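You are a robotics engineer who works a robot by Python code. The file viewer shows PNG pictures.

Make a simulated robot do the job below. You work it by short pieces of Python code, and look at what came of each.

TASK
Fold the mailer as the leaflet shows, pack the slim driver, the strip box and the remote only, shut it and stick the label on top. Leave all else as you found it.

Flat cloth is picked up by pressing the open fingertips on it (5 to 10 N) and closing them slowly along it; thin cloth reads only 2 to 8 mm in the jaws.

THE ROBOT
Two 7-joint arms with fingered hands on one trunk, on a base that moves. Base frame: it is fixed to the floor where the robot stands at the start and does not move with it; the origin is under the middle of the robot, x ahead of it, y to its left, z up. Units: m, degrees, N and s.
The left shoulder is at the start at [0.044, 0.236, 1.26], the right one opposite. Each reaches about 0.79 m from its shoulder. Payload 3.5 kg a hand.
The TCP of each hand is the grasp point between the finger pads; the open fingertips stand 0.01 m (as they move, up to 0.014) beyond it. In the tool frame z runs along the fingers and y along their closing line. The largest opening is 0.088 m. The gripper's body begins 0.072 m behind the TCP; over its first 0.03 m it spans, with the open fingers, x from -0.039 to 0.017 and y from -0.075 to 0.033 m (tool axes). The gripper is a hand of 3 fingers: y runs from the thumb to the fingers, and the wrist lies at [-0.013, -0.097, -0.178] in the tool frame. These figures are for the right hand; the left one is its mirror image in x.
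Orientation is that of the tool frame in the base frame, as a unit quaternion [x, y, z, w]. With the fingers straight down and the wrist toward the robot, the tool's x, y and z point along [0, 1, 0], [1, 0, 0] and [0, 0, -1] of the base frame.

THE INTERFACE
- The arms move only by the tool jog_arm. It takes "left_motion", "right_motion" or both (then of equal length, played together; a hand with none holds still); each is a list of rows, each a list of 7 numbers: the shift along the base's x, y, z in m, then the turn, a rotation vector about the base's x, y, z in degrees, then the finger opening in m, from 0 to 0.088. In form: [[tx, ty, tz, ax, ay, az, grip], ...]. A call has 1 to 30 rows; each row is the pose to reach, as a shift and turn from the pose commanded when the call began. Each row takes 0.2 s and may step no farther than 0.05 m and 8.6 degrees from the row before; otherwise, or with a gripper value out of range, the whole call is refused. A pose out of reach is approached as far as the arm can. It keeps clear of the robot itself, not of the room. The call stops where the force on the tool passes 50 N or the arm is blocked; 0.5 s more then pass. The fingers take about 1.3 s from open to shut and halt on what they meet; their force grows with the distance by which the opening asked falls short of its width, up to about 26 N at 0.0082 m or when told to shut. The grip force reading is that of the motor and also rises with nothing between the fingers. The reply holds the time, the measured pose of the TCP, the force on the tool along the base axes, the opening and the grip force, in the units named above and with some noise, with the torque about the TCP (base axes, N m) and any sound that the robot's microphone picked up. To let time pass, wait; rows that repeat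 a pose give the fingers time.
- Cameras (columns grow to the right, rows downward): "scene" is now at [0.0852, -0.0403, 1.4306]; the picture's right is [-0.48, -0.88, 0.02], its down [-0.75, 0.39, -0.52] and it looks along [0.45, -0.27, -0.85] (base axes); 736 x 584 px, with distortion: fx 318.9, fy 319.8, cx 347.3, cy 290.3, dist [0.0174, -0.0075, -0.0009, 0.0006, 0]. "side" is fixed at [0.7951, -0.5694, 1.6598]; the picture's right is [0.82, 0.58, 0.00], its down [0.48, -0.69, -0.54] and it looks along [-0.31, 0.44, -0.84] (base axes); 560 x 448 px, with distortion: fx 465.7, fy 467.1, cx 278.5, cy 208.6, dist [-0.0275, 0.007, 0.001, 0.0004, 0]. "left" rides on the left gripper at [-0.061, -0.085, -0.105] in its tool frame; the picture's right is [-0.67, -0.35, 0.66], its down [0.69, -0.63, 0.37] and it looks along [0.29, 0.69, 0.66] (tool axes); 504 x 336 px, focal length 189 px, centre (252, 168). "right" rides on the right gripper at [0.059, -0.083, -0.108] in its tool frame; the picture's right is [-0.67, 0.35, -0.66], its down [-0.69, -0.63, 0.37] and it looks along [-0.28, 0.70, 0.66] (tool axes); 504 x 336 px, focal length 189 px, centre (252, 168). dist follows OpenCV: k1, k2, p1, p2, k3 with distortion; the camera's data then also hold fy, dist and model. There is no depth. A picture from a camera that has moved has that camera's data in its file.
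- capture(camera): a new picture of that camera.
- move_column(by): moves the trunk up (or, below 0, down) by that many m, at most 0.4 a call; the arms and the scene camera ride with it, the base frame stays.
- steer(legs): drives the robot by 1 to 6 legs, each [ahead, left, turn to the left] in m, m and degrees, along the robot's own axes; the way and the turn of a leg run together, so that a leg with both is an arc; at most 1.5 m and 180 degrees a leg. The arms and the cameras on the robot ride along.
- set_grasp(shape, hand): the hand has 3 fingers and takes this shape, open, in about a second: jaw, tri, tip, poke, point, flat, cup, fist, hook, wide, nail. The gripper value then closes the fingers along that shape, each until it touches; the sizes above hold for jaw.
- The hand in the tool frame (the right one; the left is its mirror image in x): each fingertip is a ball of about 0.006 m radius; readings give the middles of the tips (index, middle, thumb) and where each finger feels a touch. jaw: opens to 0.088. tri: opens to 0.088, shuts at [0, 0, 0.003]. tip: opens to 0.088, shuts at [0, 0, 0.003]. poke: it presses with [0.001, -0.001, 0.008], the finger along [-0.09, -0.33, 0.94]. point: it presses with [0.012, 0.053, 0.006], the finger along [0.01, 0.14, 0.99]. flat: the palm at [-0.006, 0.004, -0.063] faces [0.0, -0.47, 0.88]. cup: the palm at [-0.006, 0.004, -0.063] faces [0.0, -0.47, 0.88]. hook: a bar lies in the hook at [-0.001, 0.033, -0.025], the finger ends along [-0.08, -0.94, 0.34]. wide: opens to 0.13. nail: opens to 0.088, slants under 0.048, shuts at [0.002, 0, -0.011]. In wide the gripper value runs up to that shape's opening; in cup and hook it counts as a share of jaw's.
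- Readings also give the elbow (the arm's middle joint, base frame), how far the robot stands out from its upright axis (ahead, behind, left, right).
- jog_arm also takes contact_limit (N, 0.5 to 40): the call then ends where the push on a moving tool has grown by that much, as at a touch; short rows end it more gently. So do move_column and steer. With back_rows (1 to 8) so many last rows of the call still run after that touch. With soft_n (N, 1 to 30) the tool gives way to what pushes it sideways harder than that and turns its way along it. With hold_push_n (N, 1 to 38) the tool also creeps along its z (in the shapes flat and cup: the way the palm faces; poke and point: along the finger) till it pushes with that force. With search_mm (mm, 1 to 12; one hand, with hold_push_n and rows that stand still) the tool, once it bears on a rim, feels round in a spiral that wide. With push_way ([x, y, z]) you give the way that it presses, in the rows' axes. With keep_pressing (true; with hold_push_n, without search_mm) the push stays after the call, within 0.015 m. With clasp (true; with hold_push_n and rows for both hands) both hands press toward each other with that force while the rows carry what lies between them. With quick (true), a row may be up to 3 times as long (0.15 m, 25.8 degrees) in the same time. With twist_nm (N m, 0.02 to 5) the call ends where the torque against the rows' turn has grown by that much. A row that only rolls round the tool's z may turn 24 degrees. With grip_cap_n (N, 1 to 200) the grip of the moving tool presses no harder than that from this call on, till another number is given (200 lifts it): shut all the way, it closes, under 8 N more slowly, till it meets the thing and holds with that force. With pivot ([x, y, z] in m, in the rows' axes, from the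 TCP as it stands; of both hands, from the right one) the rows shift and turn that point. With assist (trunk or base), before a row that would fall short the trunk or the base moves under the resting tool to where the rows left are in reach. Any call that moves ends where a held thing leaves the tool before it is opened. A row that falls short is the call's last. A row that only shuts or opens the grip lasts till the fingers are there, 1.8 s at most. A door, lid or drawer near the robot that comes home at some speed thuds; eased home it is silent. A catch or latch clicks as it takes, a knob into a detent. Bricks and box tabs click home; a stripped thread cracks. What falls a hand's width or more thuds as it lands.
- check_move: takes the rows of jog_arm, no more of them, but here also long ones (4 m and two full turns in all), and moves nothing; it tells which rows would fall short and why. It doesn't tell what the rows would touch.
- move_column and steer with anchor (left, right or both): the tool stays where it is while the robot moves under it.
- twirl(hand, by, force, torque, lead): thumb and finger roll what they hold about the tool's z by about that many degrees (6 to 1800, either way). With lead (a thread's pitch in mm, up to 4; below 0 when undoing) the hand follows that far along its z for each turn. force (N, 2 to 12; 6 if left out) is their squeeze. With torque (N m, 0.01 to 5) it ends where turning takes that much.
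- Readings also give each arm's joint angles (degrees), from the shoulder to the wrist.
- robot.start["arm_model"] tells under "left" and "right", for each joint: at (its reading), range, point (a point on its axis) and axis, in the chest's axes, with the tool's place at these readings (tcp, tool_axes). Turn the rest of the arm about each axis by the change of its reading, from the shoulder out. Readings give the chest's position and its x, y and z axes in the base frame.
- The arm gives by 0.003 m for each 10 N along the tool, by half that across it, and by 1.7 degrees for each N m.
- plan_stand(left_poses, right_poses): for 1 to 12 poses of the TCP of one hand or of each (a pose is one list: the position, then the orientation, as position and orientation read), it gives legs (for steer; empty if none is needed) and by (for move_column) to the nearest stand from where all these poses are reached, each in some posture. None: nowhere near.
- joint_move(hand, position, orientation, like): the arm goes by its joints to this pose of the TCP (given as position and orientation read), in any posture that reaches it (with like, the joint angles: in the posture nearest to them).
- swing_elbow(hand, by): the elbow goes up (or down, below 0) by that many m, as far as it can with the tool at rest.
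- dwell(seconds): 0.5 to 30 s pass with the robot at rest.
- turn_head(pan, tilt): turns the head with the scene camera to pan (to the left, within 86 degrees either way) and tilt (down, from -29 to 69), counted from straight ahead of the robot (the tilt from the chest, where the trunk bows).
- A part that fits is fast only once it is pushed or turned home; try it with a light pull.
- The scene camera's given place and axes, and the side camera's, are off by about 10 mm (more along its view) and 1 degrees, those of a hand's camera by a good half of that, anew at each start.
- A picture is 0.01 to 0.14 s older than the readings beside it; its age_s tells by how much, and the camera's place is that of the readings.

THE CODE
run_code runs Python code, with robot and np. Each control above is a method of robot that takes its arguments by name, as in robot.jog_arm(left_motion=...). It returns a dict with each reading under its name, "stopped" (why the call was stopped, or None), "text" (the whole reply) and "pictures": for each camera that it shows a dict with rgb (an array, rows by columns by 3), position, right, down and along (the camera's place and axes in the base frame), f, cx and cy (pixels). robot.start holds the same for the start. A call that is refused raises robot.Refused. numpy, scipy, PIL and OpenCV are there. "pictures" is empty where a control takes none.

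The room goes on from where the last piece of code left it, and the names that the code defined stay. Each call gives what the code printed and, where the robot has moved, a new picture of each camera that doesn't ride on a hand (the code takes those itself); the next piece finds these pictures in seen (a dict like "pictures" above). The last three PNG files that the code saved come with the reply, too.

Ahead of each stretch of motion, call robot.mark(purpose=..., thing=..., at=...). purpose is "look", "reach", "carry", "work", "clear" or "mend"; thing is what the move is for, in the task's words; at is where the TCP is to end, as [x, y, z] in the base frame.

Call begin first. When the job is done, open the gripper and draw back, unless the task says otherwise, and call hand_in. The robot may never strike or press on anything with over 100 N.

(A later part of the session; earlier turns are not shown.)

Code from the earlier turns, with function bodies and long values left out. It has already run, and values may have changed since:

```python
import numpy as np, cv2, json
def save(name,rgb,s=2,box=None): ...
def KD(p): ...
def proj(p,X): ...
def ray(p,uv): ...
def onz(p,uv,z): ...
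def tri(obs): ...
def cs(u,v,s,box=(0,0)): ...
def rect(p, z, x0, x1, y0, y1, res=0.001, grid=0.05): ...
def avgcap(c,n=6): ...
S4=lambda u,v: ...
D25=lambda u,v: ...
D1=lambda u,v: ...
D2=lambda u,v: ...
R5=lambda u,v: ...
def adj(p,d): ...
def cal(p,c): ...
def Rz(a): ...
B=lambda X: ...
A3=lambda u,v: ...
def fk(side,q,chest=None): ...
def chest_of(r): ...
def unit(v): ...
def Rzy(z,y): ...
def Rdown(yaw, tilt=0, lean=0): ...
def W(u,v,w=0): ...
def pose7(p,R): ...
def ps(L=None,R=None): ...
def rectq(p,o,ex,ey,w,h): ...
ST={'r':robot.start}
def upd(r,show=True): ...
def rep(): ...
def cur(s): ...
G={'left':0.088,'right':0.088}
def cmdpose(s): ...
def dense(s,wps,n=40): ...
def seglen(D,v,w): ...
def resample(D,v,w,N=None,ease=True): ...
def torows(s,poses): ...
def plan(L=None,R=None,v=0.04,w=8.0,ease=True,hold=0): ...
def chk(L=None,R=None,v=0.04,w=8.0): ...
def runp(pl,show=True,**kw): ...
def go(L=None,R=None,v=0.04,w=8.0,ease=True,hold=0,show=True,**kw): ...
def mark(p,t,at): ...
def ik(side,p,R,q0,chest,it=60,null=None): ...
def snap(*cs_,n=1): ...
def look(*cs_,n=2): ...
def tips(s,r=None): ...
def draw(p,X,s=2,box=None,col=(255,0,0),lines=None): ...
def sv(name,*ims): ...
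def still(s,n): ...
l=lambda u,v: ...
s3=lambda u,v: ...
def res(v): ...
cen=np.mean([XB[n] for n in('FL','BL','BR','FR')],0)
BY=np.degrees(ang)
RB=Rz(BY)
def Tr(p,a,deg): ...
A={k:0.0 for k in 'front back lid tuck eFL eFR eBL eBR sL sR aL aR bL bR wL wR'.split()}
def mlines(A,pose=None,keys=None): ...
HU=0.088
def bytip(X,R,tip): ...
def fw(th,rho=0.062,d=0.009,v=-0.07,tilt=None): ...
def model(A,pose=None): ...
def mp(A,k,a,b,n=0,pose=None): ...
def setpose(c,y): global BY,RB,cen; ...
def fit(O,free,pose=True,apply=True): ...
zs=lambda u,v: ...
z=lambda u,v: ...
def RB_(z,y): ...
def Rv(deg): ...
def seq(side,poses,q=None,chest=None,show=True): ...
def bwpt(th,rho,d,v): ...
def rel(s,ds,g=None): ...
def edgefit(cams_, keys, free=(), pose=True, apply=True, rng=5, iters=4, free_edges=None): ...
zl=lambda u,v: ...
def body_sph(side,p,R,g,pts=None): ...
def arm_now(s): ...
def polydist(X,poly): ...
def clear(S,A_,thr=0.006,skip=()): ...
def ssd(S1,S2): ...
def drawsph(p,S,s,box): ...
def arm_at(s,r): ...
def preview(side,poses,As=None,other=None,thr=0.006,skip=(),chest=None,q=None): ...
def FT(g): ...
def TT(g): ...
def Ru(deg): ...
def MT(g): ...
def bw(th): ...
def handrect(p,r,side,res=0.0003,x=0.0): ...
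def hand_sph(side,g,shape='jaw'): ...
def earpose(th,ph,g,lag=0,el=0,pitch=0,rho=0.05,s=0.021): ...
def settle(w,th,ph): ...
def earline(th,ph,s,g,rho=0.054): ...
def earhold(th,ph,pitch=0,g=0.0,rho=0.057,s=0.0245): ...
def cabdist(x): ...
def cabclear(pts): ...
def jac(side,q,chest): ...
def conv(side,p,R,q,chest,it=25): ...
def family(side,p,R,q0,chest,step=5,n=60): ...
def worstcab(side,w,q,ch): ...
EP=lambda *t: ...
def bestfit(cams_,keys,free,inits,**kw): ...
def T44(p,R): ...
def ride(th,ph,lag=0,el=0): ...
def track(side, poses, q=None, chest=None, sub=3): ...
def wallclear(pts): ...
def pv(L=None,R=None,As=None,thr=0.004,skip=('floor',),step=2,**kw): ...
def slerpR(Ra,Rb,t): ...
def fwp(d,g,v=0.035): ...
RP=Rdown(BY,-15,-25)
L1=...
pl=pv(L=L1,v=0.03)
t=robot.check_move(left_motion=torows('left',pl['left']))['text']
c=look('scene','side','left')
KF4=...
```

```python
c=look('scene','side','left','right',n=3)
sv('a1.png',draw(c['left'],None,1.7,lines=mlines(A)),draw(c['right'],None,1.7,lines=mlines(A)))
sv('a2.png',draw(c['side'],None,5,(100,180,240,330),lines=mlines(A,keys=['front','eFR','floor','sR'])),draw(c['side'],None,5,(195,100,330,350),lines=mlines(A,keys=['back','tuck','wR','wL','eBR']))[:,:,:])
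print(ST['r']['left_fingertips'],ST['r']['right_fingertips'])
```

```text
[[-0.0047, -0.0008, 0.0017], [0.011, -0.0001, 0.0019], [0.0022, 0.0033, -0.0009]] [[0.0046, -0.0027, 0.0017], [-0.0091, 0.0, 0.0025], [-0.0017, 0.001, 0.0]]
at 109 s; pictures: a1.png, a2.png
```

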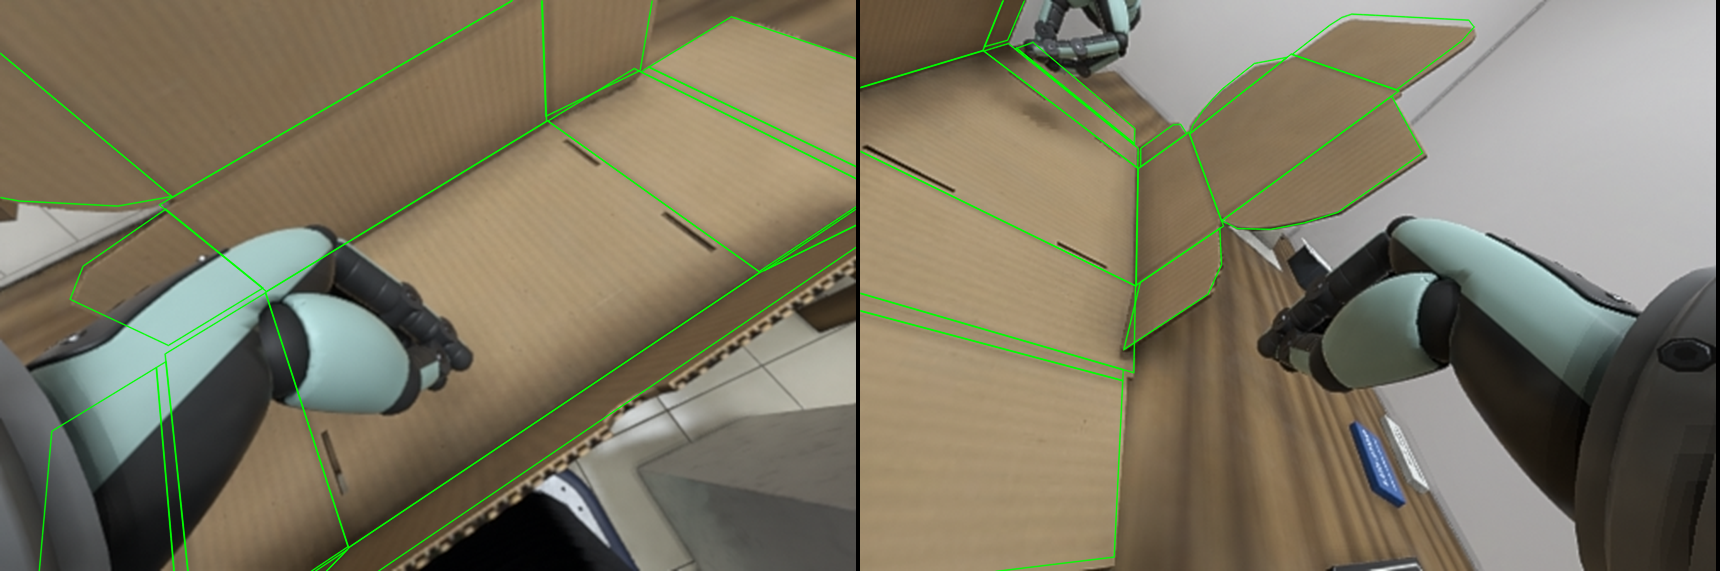

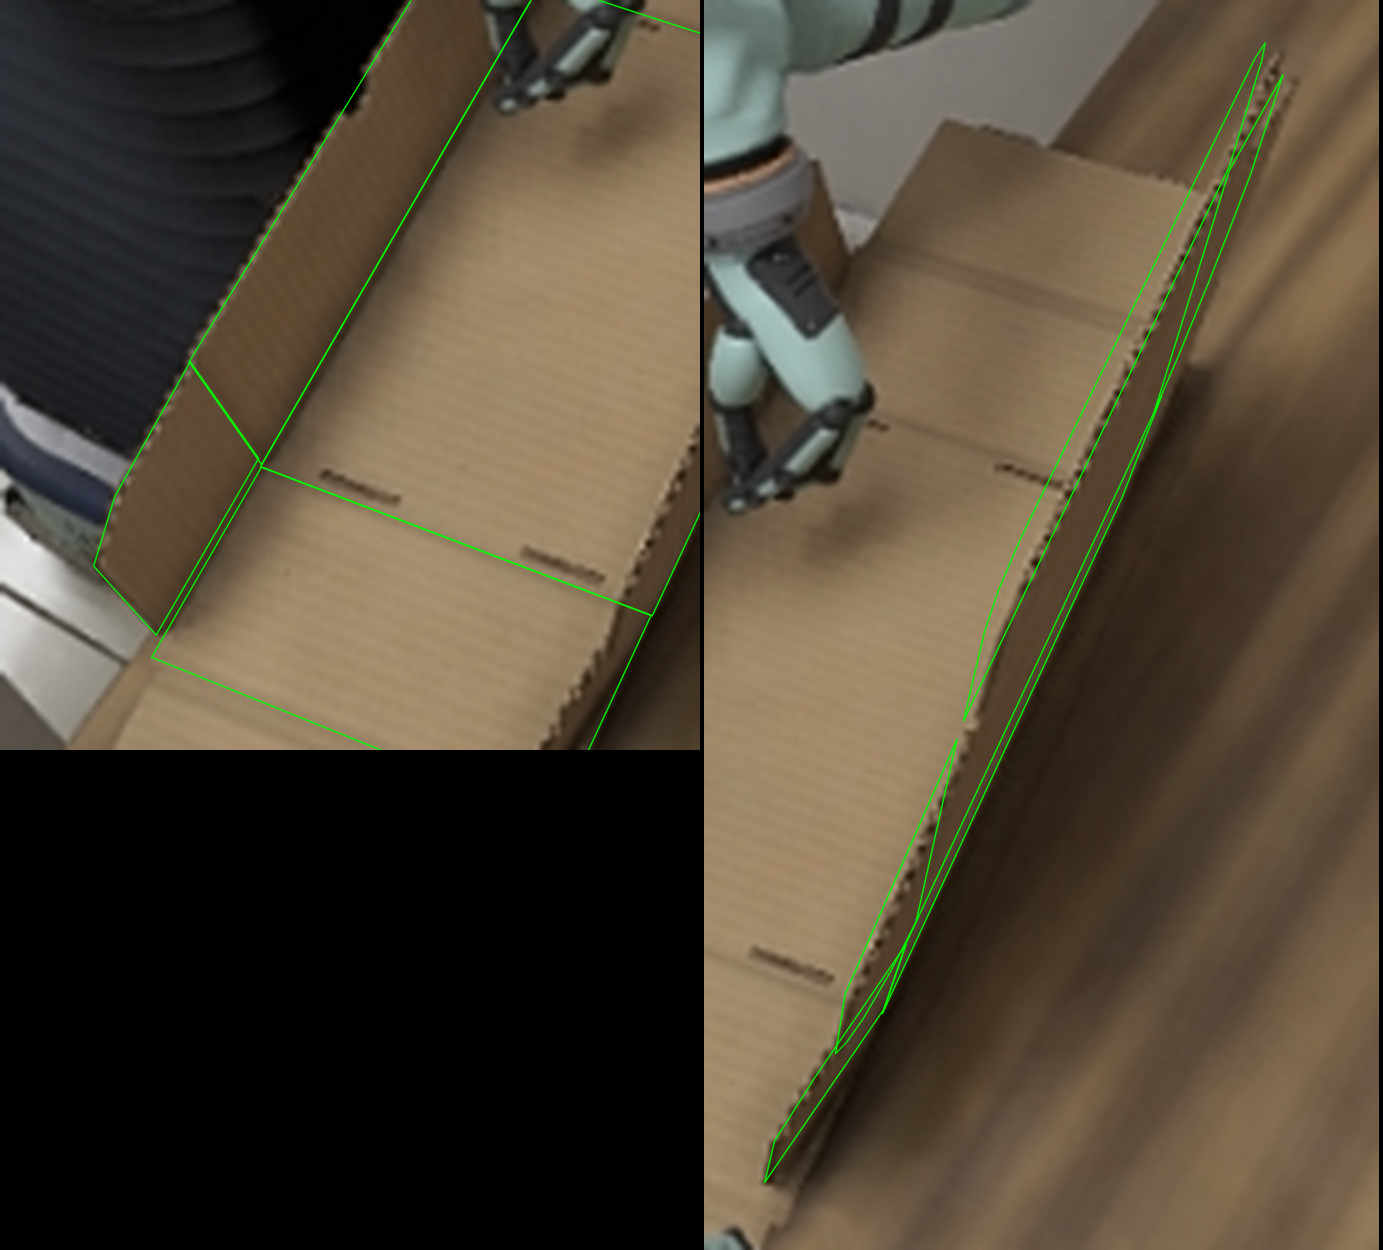

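```python
A['back']=79;A['lid']=0
RP=Rdown(BY,-15,-25)
mark('mend','mailer front wall (hold)',mp(A,'front',-HU-0.06,0.035))
p,R=cur('left')
go(L=[(p+[0,0,0.02],None,0.03),(W(-0.06,0.05,0.118),RP,0.045),(mp(A,'front',-HU-0.112,0.058)+RB@np.array([0.004,0,0]),RP,0.045)],v=0.02,hold=1)
print(B(tips('left')))
c=look('left','scene','side')
edgefit([c['scene'],c['side']],KF4,free=['back','front'],rng=4,iters=3)
sv('a1.png',draw(c['left'],tips('left'),1.6,lines=mlines(A,keys=['front','eFR','floor'])))
```

```text
t 111.9 stopped: None
  l p [ 0.3209 -0.2012  0.8933] box [-0.0786  0.0547  0.1108] F [-0.7, -0.1, 0.0] M [0.04, -0.01, 0.01] w 0.0442 gf 0.1 
     q [40.1, 4.3, -60.0, 134.7, 85.8, -165.0, 173.6] el [0.2429, 0.0862, 0.8808]
  r p [ 0.5669 -0.4779  0.8802] box [ 0.096  -0.2717  0.0977] F [-0.5, -0.4, -1.6] M [-0.03, 0.03, -0.03] w 0.0 gf 26.0 
     q [20.3, 69.6, -13.2, 75.9, 163.3, -84.7, -64.5] el [0.2555, -0.6431, 1.0326]
  > left hand out of reach, approached as far as the arm can: row 7 (row 7: joint 6, 7 at its end (1 is at the shoulder); short by 0.01 m and 0.0 degrees)
  > left joints allow a turn about the tool's z of: [0.0, 0.0]
  > stops so far: 1
[[-0.0526  0.048   0.1024]
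 [-0.0536  0.0608  0.097 ]
 [-0.1082  0.0543  0.116 ]]
edgefit cen [ 0.4112 -0.2353  0.7825] yaw 13.18 {'back': 79.3, 'front': 82.1} n 403 med 0.54
at 112 s; pictures: scene, side, a1.png
```

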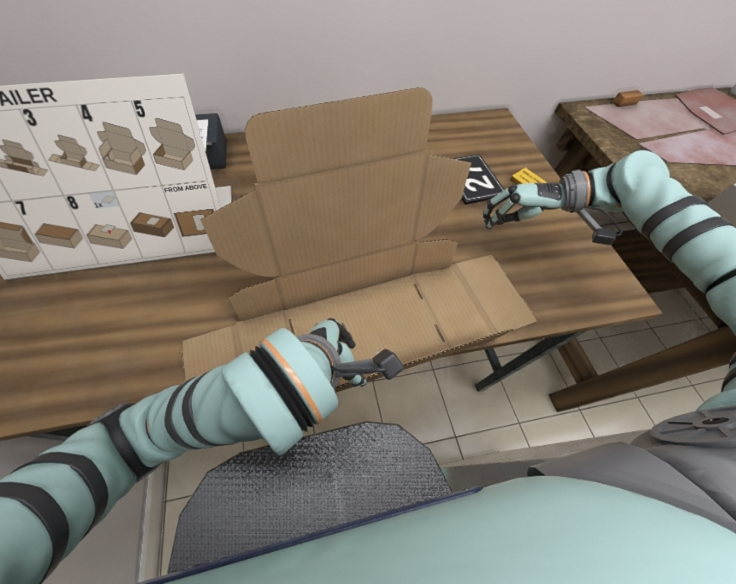

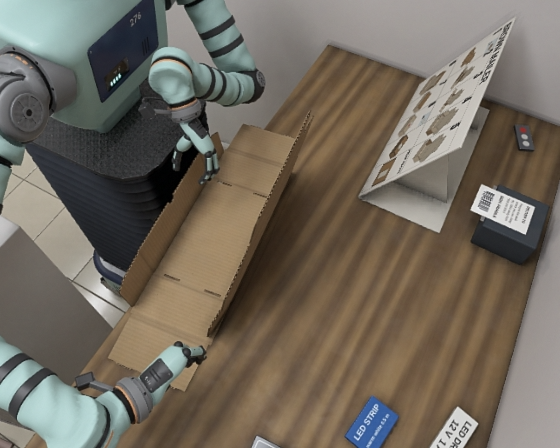

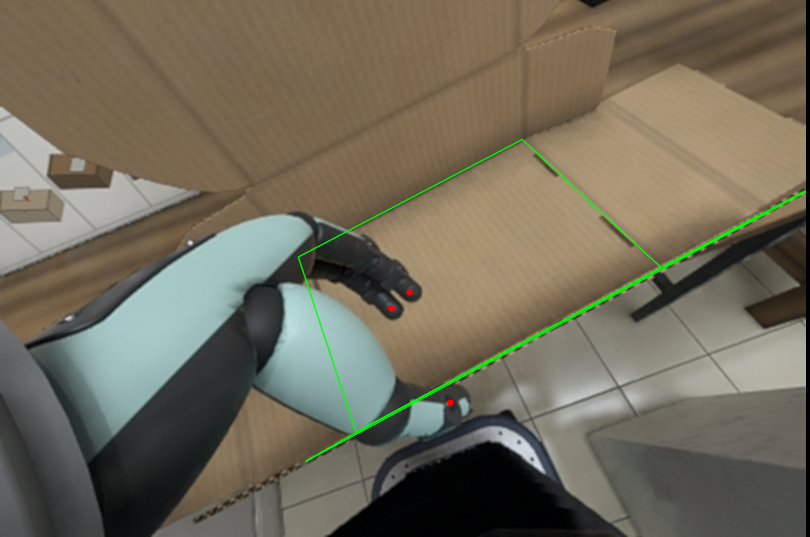

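```python
RP=Rdown(BY-3,-12,-35)
tg=mp(A,'front',-HU-0.058,0.036,0.0005)
L1=[(W(-0.086,0.058,0.102),slerpR(cur('left')[1],RP,0.6),0.05),(W(-0.095,0.048,0.08),RP,0.045),(tg,RP,0.03)]
pl=pv(L=L1,v=0.012,step=1)
t=robot.check_move(left_motion=torows('left',pl['left']))['text']; print(t[:300])
if t.startswith('every'):
    runp(pl)
    go(L=[(None,None,0.0)],hold=1)
    print(B(tips('left')))
```

```text
0 | l [  39    7  -62  136   71 -150  162] el[0.24 0.1  0.88]  wall 0.26 {} 
1 | l [  40   12  -66  138   60 -137  157] el[0.24 0.13 0.88]  wall 0.23 {} 
2 | l [  40   14  -69  137   54 -130  155] el[0.24 0.13 0.88]  wall 0.22 {} 
3 | l [  40   15  -72  137   48 -124  154] el[0.24 0.14 0.88]  wall 0.22 {} 
4 | l [  41   15  -73  135   46 -121  153] el[0.24 0.14 0.88]  wall 0.22 {} 
5 | l [  41   15  -75  133   44 -118  153] el[0.25 0.14 0.88]  wall 0.22 {} 
6 | l [  41   15  -75  132   43 -117  153] el[0.25 0.14 0.88]  wall 0.22 {} 
every row is in reach
left fingertips at the last pose, as now bent (base frame): [[0.339, -0.222, 0.834], [0.335, -0.211, 0.826], [0.283, -0.228, 0.843]]
t 114.1 stopped: None
  l p [ 0.3101 -0.2217  0.8397] box [-0.0953  0.0363  0.0572] F [-0.5, 0.2, 0.5] M [-0.01, 0.02, 0.01] w 0.0313 gf 0.0 
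     q [37.4, 14.0, -73.2, 132.6, 41.5, -118.2, 149.6] el [0.2309, 0.1369, 0.8722]
  r p [ 0.5667 -0.4779  0.8803] box [ 0.0962 -0.2716  0.0978] F [-0.1, 0.3, 0.7] M [0.04, 0.05, -0.03] w 0.0 gf 26.3 
     q [20.3, 69.7, -13.1, 75.9, 163.3, -84.7, -64.5] el [0.2555, -0.6431, 1.0326]
  > left joints allow a turn about the tool's z of: [320.0, -20.0]
  > stops so far: 1
t 116.4 stopped: None
  l p [ 0.3102 -0.2216  0.8397] box [-0.0952  0.0364  0.0572] F [0.0, 0.8, -0.1] M [0.01, -0.06, 0.04] w 0.0085 gf 26.3 
     q [37.4, 14.0, -73.2, 132.6, 41.4, -118.3, 149.7] el [0.2309, 0.1369, 0.8722]
  r p [ 0.5668 -0.4779  0.8803] box [ 0.0963 -0.2717  0.0978] F [-0.1, 0.0, -0.4] M [-0.02, -0.01, 0.0] w 0.0 gf 26.6 
     q [20.3, 69.7, -13.1, 75.9, 163.3, -84.7, -64.5] el [0.2555, -0.6431, 1.0326]
  > left_mean force: [0.09, 0.17, 0.4]
  > left_touch: [[-0.0053, 0.0037, 0.0017], [0.009, 0.0052, 0.0027], [-0.0014, -0.0001, -0.0012]]
  > right_mean force: [-0.14, 0.01, -0.03]
  > left joints allow a turn about the tool's z of: [320.0, -20.0]
  > stops so far: 1
[[-0.0881  0.0301  0.0573]
 [-0.088   0.0422  0.0488]
 [-0.0977  0.0355  0.0579]]
at 116 s; pictures: scene, side
```

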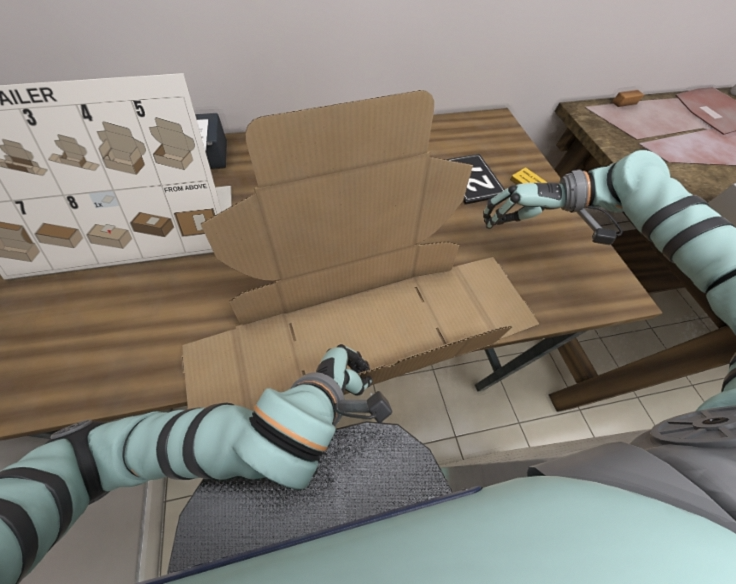

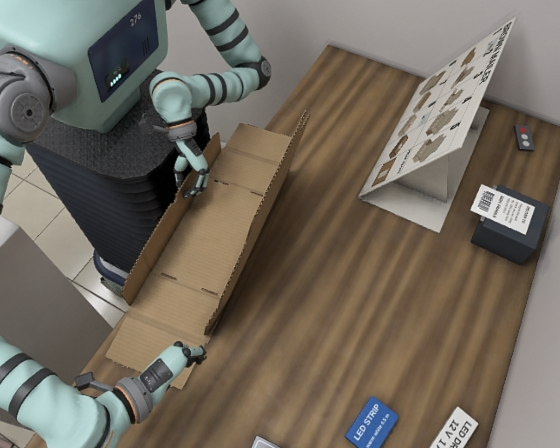

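```python
p,R=cur('left')
tg=p+np.array([0.105,0.012,0.0005])
mark('carry','mailer (slide onto the table)',tg)
go(L=[(tg,Rz(-3)@R,0.0)],v=0.014,show=False)
r=upd(robot.jog_arm(left_motion=still('left',4),hold_push_n=7,push_way=[0,0,-1],keep_pressing=True))
c=look('left','scene','side','right')
setpose(cen+np.array([0.103,0.008,0]),BY-4.5)
KF5={'bL':[0,1,2],'bR':[0,1,2],'tuck':[0,1,2,3,4,5,6],'wL':[1,2,3,4,5],'wR':[1,2,3,4,5],'eBL':[1,2,3],'front':[1],'eFR':[1,2,3]}
bestfit([c['scene'],c['side']],KF5,['back','front'],[dict(front=f) for f in(84,90,96)],rng=9,iters=6)
sv('a1.png',draw(c['side'],None,2,(100,80,455,420),lines=mlines(A)),draw(c['scene'],None,2,(170,50,570,410),lines=mlines(A)))
print(B(tips('left')))
```

```text
t 119.4 stopped: None
  l p [ 0.4173 -0.2098  0.8398] box [0.0118 0.0235 0.0573] F [1.9, -0.8, 7.2] M [-0.01, -0.06, -0.03] w 0.0068 gf 25.6 
     q [48.8, 20.8, -63.5, 119.4, 48.0, -95.3, 133.2] el [0.2809, 0.1681, 0.9216]
  r p [ 0.5666 -0.4779  0.8802] box [ 0.0961 -0.2716  0.0977] F [-0.2, 0.1, 0.2] M [0.02, 0.02, -0.03] w 0.0 gf 25.7 
     q [20.3, 69.6, -13.2, 75.9, 163.3, -84.7, -64.5] el [0.2555, -0.6431, 1.0326]
  > left_mean force: [0.26, -0.36, 4.97]
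  > left_still pressing with: 7
  > left_touch: [[-0.0041, 0.0039, 0.0012], [0.0093, 0.0045, 0.0023], [-0.002, 0.0009, 0.0008]]
  > right_mean force: [0.14, -0.11, -0.02]
  > left joints allow a turn about the tool's z of: [320.0, -40.0]
  > stops so far: 1
edgefit cen [ 0.4932 -0.2386  0.7825] yaw 5.89 {'back': 76.7, 'front': 108.5} n 409 med 0.44
[[-0.0657  0.0322  0.0566]
 [-0.0672  0.0433  0.0491]
 [-0.0746  0.0346  0.0586]]
at 119 s; pictures: scene, side, a1.png
```

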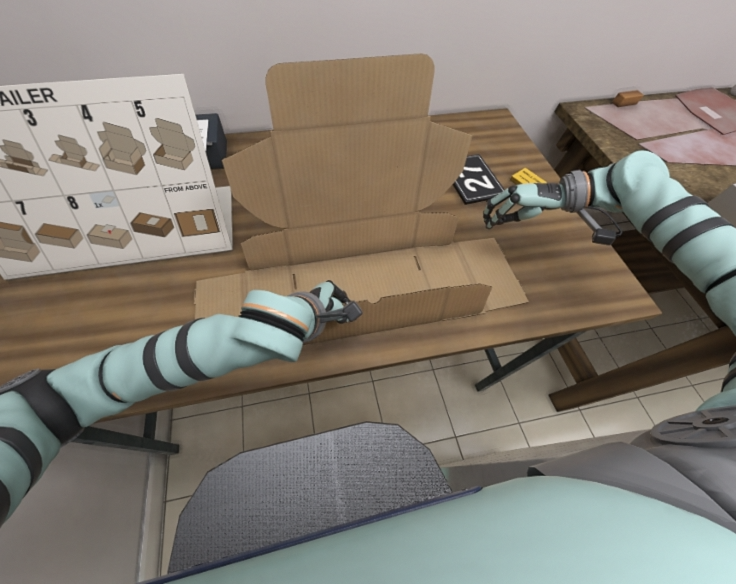

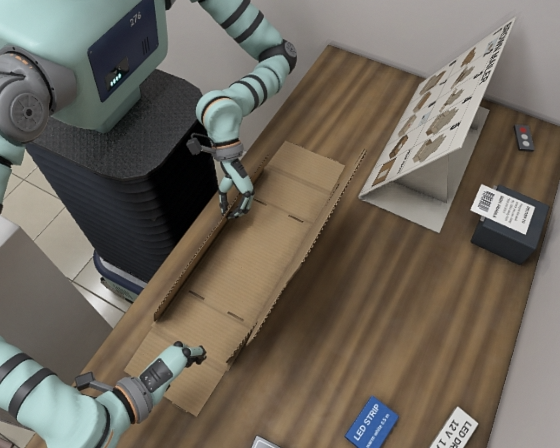

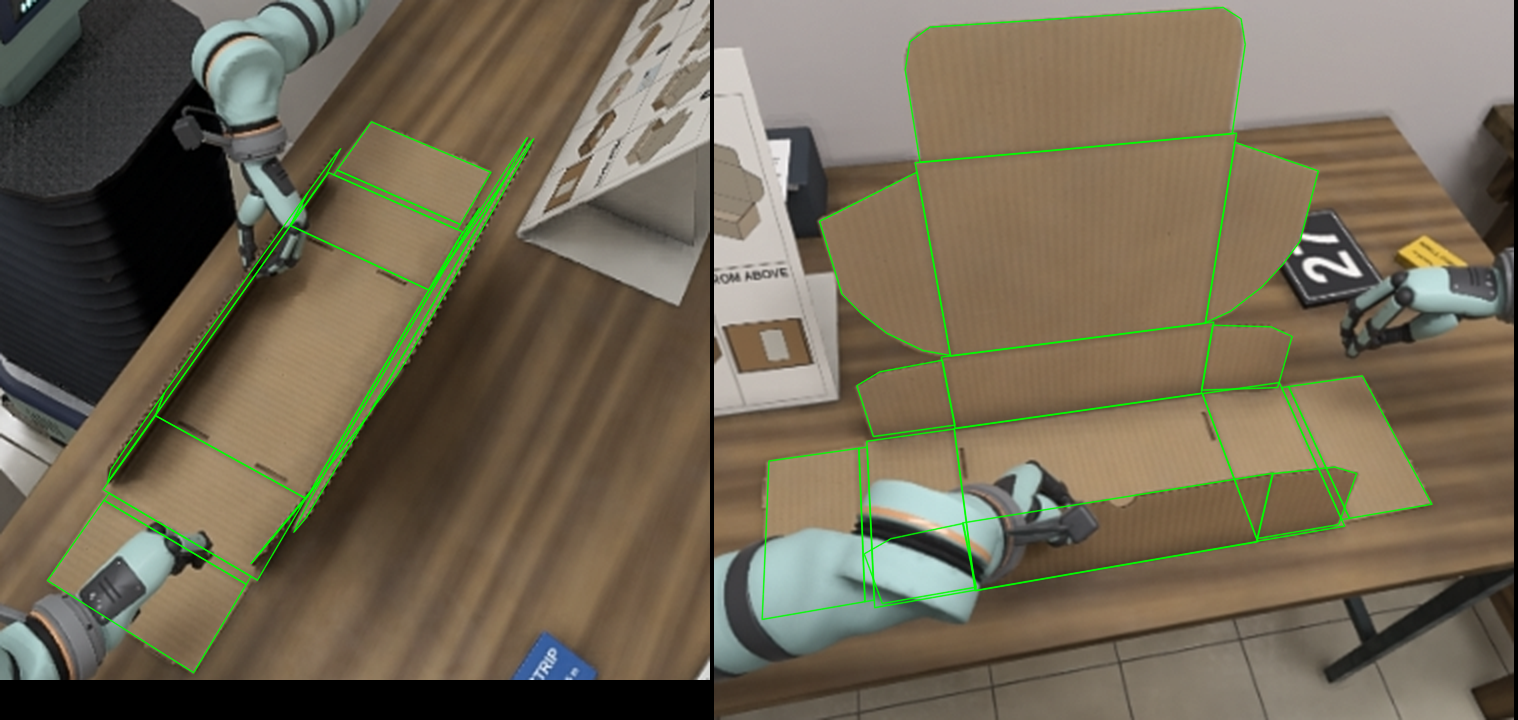

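```python
p,R=cmdpose('left')
mark('work','mailer front wall (hold upright)',p+RB@np.array([-0.021,0,0.003]))
pl=plan(L=[(p+RB@np.array([-0.0215,0,0.003]),Rz(1.5)@R,0.0)],v=0.008,hold=1)
runp(pl,hold_push_n=8,push_way=[0,0,-1],keep_pressing=True)
c=look('scene','side')
bestfit([c['scene'],c['side']],KF5,['back','front'],[dict(front=f) for f in(85,89,93)],rng=4,iters=4)
def earpush(k,ph,R,rho,s=0.06,rad=0.0135,g=0.004):
    sg=1 if k[-1]=='L' else -1; su=1 if k[1]=='B' else -1
    T=model({**A,k:ph})[0][k]
    return ((T@np.array([su*(HU+rho),sg*(0.1305+s),-0.001-rad,1]))[:3],R,g)
def backear(side,ph,rad=0.0135):
    m=1 if side=='R' else -1
    return earpush('eB'+side,ph,Rdown(BY+m*np.interp(ph,[0,60,133],[85,78,68]),np.interp(ph,[0,70],[32,42])),np.interp(ph,[0,70],[0.04,0.026]),np.interp(ph,[0,40],[0.066,0.06]),rad)
def frontear(side,ph,rad=0.0135):
    m=1 if side=='R' else -1
    return earpush('eF'+side,ph,Rdown(BY+m*np.interp(ph,[0,60,133],[55,68,85]),np.interp(ph,[0,70],[25,36])),0.042,0.06,rad)
b0=backear('R',5,0.02)
WB=[(b0[0]+RB@np.array([0.003,-0.045,0.012]),b0[1],0.004),b0]+[backear('R',t) for t in(20,40,60,80,100,118,133)]
pl=pv(R=WB,As=lambda f:dict(eBR=max(9,np.interp(f,[0.35,1],[9,133]))),skip=('floor','eBR'),v=0.015)
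```

```text
t 120.8 stopped: None
  l p [ 0.3962 -0.2116  0.8406] box [-0.0938  0.0368  0.0581] F [3.3, -2.1, 8.2] M [0.1, -0.19, 0.0] w 0.0068 gf 26.1 
     q [46.4, 19.6, -64.6, 122.9, 46.6, -100.8, 137.4] el [0.272, 0.1638, 0.9116]
  r p [ 0.5667 -0.478   0.8803] box [ 0.0485 -0.2457  0.0978] F [0.5, -0.6, -0.8] M [-0.05, 0.04, 0.0] w 0.0 gf 25.9 
     q [20.2, 69.7, -13.1, 75.9, 163.3, -84.7, -64.5] el [0.2555, -0.6431, 1.0326]
  > left_still pressing with: 8
  > left_touch: [[-0.0031, 0.0023, 0.0016], [0.0113, 0.0059, 0.0064], [-0.0016, -0.0003, -0.0002]]
  > left joints allow a turn about the tool's z of: [350.0, -30.0]
  > stops so far: 1
edgefit cen [ 0.4923 -0.238   0.7825] yaw 5.86 {'back': 76.6, 'front': 86.4} n 409 med 0.47
1 | r [ 28  64 -16  65 164 -94 -64] el[ 0.29 -0.62  1.01]  cab 0.042 {} 
3 | r [  38   57  -17   48  164 -109  -63] el[ 0.33 -0.59  1.  ]  cab 0.070 {} 
5 | r [  58   46  -19   11  164 -131  -68] el[ 0.4  -0.52  1.03] MISS0.002 cab 0.114 {} 
7 | r [  52   47  -19   25  162 -122  -67] el[ 0.38 -0.53  1.01]  cab 0.098 {} 
9 | r [  43   48  -18   41  160 -112  -66] el[ 0.35 -0.55  0.99]  cab 0.073 {} 
11 | r [  32   50  -14   56  160 -103  -66] el[ 0.31 -0.57  0.97]  cab 0.042 {} 
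13 | r [ 23  50 -10  68 159 -95 -67] el[ 0.27 -0.59  0.95]  cab 0.007 {} 
15 | r [ 16  49  -7  78 154 -84 -68] el[ 0.24 -0.59  0.94]  cab -0.021 {} 
17 | r [ 13  47  -7  86 147 -74 -68] el[ 0.23 -0.59  0.93]  cab -0.036 {} 
19 | r [ 13  45  -8  89 142 -67 -67] el[ 0.22 -0.58  0.92]  cab -0.038 {'eFR:cam': 3}
at 121 s; pictures: scene, side
```

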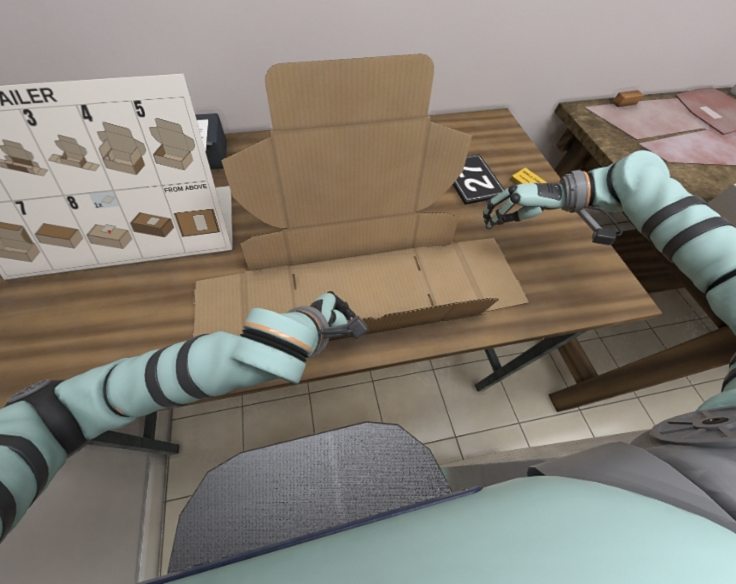

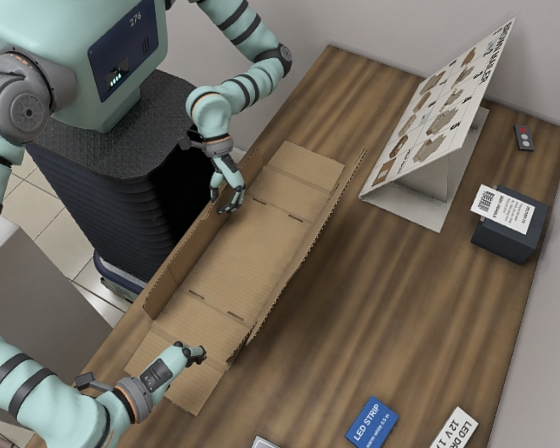

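```python
def earpush2(k,ph,R,rho,s=0.06,gap=0.0,g=0.005):
    # place the hand so that its leading sphere (within the ear's height) just touches the ear's outer face
    side='left' if k[-1]=='L' else 'right'; sg=1 if k[-1]=='L' else -1; su=1 if k[1]=='B' else -1
    T=model({**A,k:ph})[0][k]; n=T[:3,2]
    X=(T@np.array([su*(HU+rho),sg*(0.1305+s),-0.001,1]))[:3]; rr=su*T[:3,0]
    lead=max((R@q)@n+r for nm,q,r in hand_sph(side,g) if rho+(R@q)@rr<0.08 and s+(R@q)@(sg*T[:3,1])<0.084)
    return (X-n*(lead+gap),R,g)
def backear(side,ph,gap=0):
    m=1 if side=='R' else -1
    R=Rdown(BY+m*np.interp(ph,[0,120],[10,3]),np.interp(ph,[0,50,120],[-18,-12,-2]),m*np.interp(ph,[0,60,120],[36,28,24]))
    return earpush2('eB'+side,ph,R,np.interp(ph,[0,70],[0.045,0.028]),np.interp(ph,[0,40],[0.066,0.06]),gap)
def frontear(side,ph,gap=0):
    m=1 if side=='R' else -1
    R=Rdown(BY+m*np.interp(ph,[0,60,130],[15,8,0]),np.interp(ph,[0,60,130],[0,-8,-20]),m*np.interp(ph,[0,60,130],[10,18,22]))
    return earpush2('eF'+side,ph,R,0.058,0.058,gap)
b0=backear('R',9,0.008)
WB=[(b0[0]+RB@np.array([-0.01,-0.06,0.035]),slerpR(cur('right')[1],b0[1],0.7),0.005),(b0[0]+RB@np.array([0.002,-0.04,0.012]),b0[1],0.005),b0]+[backear('R',t) for t in(20,40,60,80,100,121)]
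pl=pv(R=WB,As=dict(eBR=9),skip=('floor',),v=0.015,step=3)
```

```text
2 | r [ 25  72 -21  74 157 -75 -49] el[ 0.27 -0.64  1.04]  cab 0.051 {} 
5 | r [ 35  73 -33  71 150 -68 -26] el[ 0.3  -0.64  1.06]  cab 0.080 {} 
8 | r [ 45  72 -46  67 142 -66   1] el[ 0.33 -0.62  1.07]  cab 0.104 {} 
11 | r [ 50  70 -53  69 135 -62  17] el[ 0.34 -0.61  1.07]  cab 0.109 {} 
14 | r [ 47  75 -54  82 128 -52  22] el[ 0.32 -0.63  1.08]  cab 0.109 {'eBR:thT': -3, 'eBR:th': -1} 
17 | r [ 44  83 -58 100 110 -37  33] el[ 0.3  -0.65  1.11]  cab 0.118 {'eBR:idx': -4, 'eBR:mid': -8} 
20 | r [ 42  85 -59 114  73 -31  65] el[ 0.29 -0.65  1.11]  cab 0.117 {} 
22 | r [ 39  81 -55 118  59 -36  79] el[ 0.29 -0.65  1.09]  cab 0.102 {}
at 121 s; pictures: none, as the robot has not moved
```

```python
def short(r):
    t=r['text']; bad=[l for l in t.split('\n') if 'out of reach' in l or 'leant' in l or 'sound' in l.lower() or 'click' in l]
    if r['stopped'] or bad: print('!!',r['stopped'],bad)
    return not(r['stopped'] or any('reach' in b or 'leant' in b for b in bad))
mark('reach','mailer right back ear',b0[0])
ok=short(go(R=WB[:3],v=0.03,show=False))
if ok:
    mark('work','mailer right back ear',WB[-1][0])
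    go(R=WB[3:],v=0.018,hold=1)
    cA=look('scene','left')
    mark('clear','mailer right back ear',backear('R',70,0.005)[0])
    e=backear('R',80,0.03)
    go(R=[backear('R',100),backear('R',80,0.006),(e[0]+[0,0,0.02],e[1])],v=0.02,show=False)
    c=look('scene','side','left')
    bestfit([c['scene'],c['side']],KF5,['back','front'],[dict()],rng=4,iters=4)
    bestfit([c['scene'],c['side'],c['left']],{'eBR':[0,1,2,3]},['eBR'],[dict(eBR=b) for b in(70,80,90,100)],pose=False,rng=3,iters=3)
    sv('a1.png',draw(cA['left'],None,1.6,lines=mlines({**A,'eBR':121},keys=['eBR','back'])),draw(c['left'],None,1.6,lines=mlines(A,keys=['eBR','back','floor'])))
```

```text
t 126.2 stopped: None
  l p [ 0.3958 -0.2116  0.8405] box [-0.0933  0.0361  0.058 ] F [2.0, -0.3, 7.7] M [0.05, -0.11, 0.0] w 0.007 gf 26.0 
     q [46.5, 19.5, -64.6, 122.9, 46.7, -100.9, 137.4] el [0.2714, 0.1601, 0.9109]
  r p [ 0.5405 -0.3501  0.8224] box [ 0.0365 -0.1164  0.0399] F [0.0, -1.2, -0.2] M [0.01, -0.02, -0.03] w 0.0058 gf 0.0 
     q [29.0, 77.0, -41.4, 117.7, 63.7, -43.5, 73.9] el [0.2717, -0.6482, 1.0634]
  > left_still pressing with: 8
  > left_touch: [[-0.0027, 0.0031, 0.0026], [0.0105, 0.0067, 0.0059], [-0.0013, -0.0011, 0.0002]]
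  > right_touch: [[0.0097, 0.0192, -0.0066], -, -]
  > right joints allow a turn about the tool's z of: [80.0, -10.0]
  > stops so far: 1
edgefit cen [ 0.4901 -0.2389  0.7825] yaw 5.10 {'back': 76.5, 'front': 87.9} n 400 med 0.48
edgefit cen [ 0.4901 -0.2389  0.7825] yaw 5.10 {'eBR': 81.0} n 43 med 0.29
at 128 s; pictures: scene, side, a1.png
```

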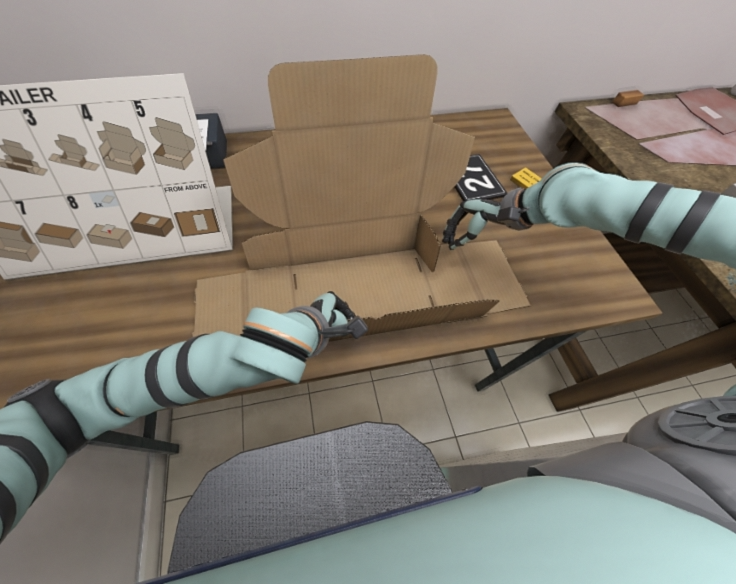

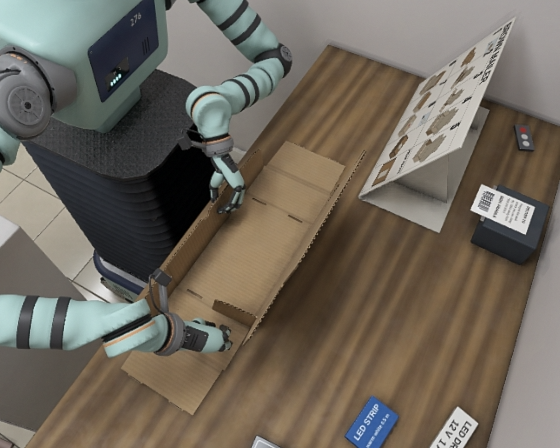

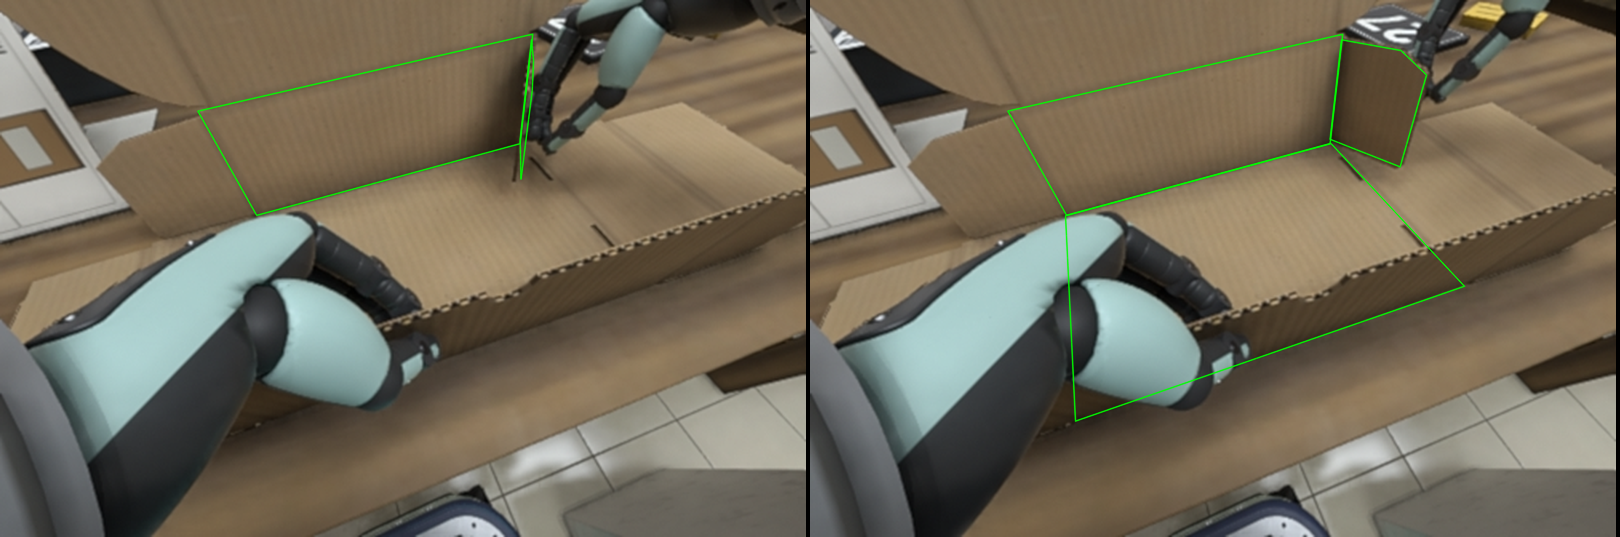

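```python
f0=frontear('R',0,0.008)
WF=[(W(-0.03,-0.24,0.07),slerpR(cur('right')[1],f0[1],0.5),0.005),(W(-0.085,-0.252,0.064),f0[1]),(f0[0]+RB@np.array([-0.003,-0.035,0.002]),f0[1]),f0]+[frontear('R',t) for t in(15,35,55,75,95,115,133)]
pl=pv(R=WF,skip=('floor',),v=0.02,step=3)
t=robot.check_move(right_motion=torows('right',pl['right']))['text']; print(t[:200])
```

```text
2 | r [ 24  96 -42 113 101 -29  32] el[ 0.24 -0.67  1.15]  cab 0.133 {} 
5 | r [ 13 109 -42 121 105 -13  16] el[ 0.22 -0.67  1.21]  cab 0.148 {} 
8 | r [  63  117 -103  132   27   -7   74] el[ 0.18 -0.67  1.24]  cab 0.110 {} 
11 | r [  83  122 -129  141    6  -14   90] el[ 0.15 -0.67  1.23]  cab 0.071 {} 
14 | r [  87  114 -127  139   20  -20   90] el[ 0.2  -0.67  1.22]  cab 0.103 {'eFR:idx': -7, 'eFR:midT': 3, 'eFR:mid': -5} 
17 | r [  92  104 -123  130   51  -20   78] el[ 0.25 -0.66  1.22]  cab 0.156 {} 
20 | r [  95   92 -120  128   63  -29   89] el[ 0.31 -0.63  1.21]  cab 0.164 {} 
22 | r [  96   88 -119  129   67  -33   98] el[ 0.33 -0.62  1.21]  cab 0.164 {} 
every row is in reach
right fingertips at the last pose, as now bent (base frame): [[0.467, -0.336, 0.836], [0.466, -0.35, 0.832], [0.451, -0.343, 0.842]]
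at 128 s; pictures: scene, side
```

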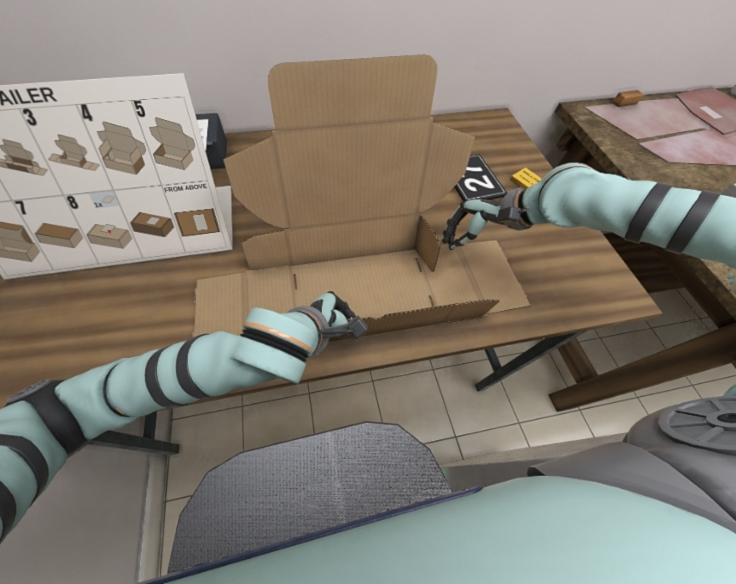

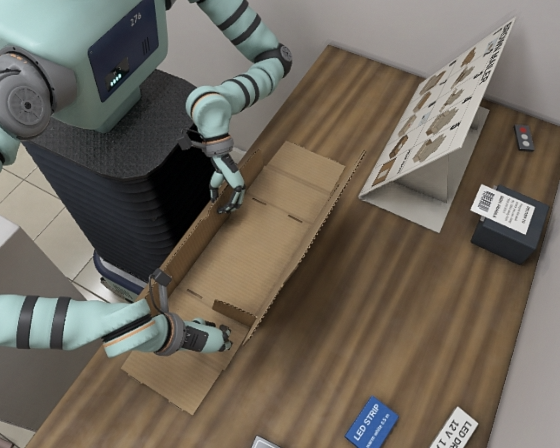

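```python
def frontear(side,ph,gap=0):
    m=1 if side=='R' else -1
    R=Rdown(BY+m*np.interp(ph,[0,60,130],[10,6,0]),np.interp(ph,[0,60,130],[-10,-14,-22]),m*np.interp(ph,[0,60,130],[0,10,18]))
    return earpush2('eF'+side,ph,R,0.058,0.056,gap)
f0=frontear('R',0,0.008)
WF=[(W(-0.03,-0.225,0.075),slerpR(cur('right')[1],f0[1],0.7),0.005),(W(-0.09,-0.243,0.07),f0[1]),(f0[0]+RB@np.array([-0.003,-0.04,0.004]),f0[1]),f0]+[frontear('R',t) for t in(15,35,55,75,95,115,132)]
pl=pv(R=WF,skip=('floor',),v=0.02,step=3)
mark('reach','mailer right front ear',f0[0])
ok=short(go(R=WF[:4],v=0.03,show=False))
if ok:
    mark('work','mailer right front ear',WF[-1][0])
    go(R=WF[4:],v=0.018,hold=1)
    cA=look('scene','left')
    e=frontear('R',85,0.02)
    mark('clear','mailer right front ear',e[0]+[0,0,0.05])
    go(R=[frontear('R',110),frontear('R',88,0.006),(e[0]+[0,0,0.05],e[1])],v=0.025,show=False)
    c=look('scene','side','left')
    bestfit([c['scene'],c['side']],{k:v for k,v in KF5.items() if k!='eFR'},['back','front'],[dict()],rng=4,iters=4)
    bestfit([c['scene'],c['side'],c['left']],{'eFR':[0,1,2,3]},['eFR'],[dict(eFR=b) for b in(70,80,90,100)],pose=False,rng=3,iters=3)
    sv('a1.png',draw(cA['left'],None,1.6,lines=mlines({**A,'eFR':132},keys=['eFR','eBR'])),draw(c['left'],None,1.6,lines=mlines(A,keys=['eBR','eFR','floor'])))
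```

```text
2 | r [ 30  96 -44 117  90 -38  47] el[ 0.25 -0.67  1.15]  cab 0.134 {} 
5 | r [ 24 107 -45 128  76 -36  57] el[ 0.22 -0.67  1.21]  cab 0.146 {} 
8 | r [ 19 116 -49 138  52 -33  75] el[ 0.21 -0.66  1.25]  cab 0.139 {} 
11 | r [-30 136 -15 144   1 -32 137] el[ 0.27 -0.59  1.3 ]  cab 0.101 {} 
14 | r [-38 147  -5 139  -4 -30 154] el[ 0.32 -0.55  1.31]  cab 0.130 {'eFR:idx': -7, 'eFR:mid': -7} 
17 | r [-42 147   5 127  -3 -13 155] el[ 0.33 -0.54  1.3 ]  cab 0.161 {} 
20 | r [-50 147  21 121  59 -12 105] el[ 0.34 -0.54  1.28]  cab 0.163 {} 
22 | r [-54 147  27 122  70 -14 100] el[ 0.35 -0.54  1.27]  cab 0.164 {} 
t 134.0 stopped: None
  l p [ 0.3954 -0.2097  0.8391] box [-0.0917  0.0375  0.0566] F [-0.8, 4.1, 8.8] M [0.01, -0.06, 0.01] w 0.0075 gf 26.3 
     q [46.2, 19.6, -64.6, 123.0, 46.6, -101.0, 137.4] el [0.2712, 0.1651, 0.9083]
  r p [ 0.4598 -0.3454  0.8427] box [-0.0396 -0.1033  0.0602] F [1.1, -2.3, 0.2] M [-0.02, 0.01, 0.08] w 0.0047 gf 0.1 
     q [-56.6, 143.8, 31.9, 121.9, 75.3, -19.4, 95.9] el [0.3363, -0.553, 1.2623]
  > left_still pressing with: 8
  > left_touch: [[-0.0041, 0.003, 0.002], [0.0104, 0.0051, 0.0032], [-0.0007, 0.0003, -0.0009]]
  > right_touch: [-, -, [0.002, -0.015, 0.0036]]
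  > right joints allow a turn about the tool's z of: [30.0, -10.0]
  > stops so far: 1
edgefit cen [ 0.4875 -0.2334  0.7825] yaw 7.55 {'back': 76.4, 'front': 92.5} n 276 med 0.39
edgefit cen [ 0.4875 -0.2334  0.7825] yaw 7.55 {'eFR': 90.8} n 15 med 0.15
at 136 s; pictures: scene, side, a1.png
```

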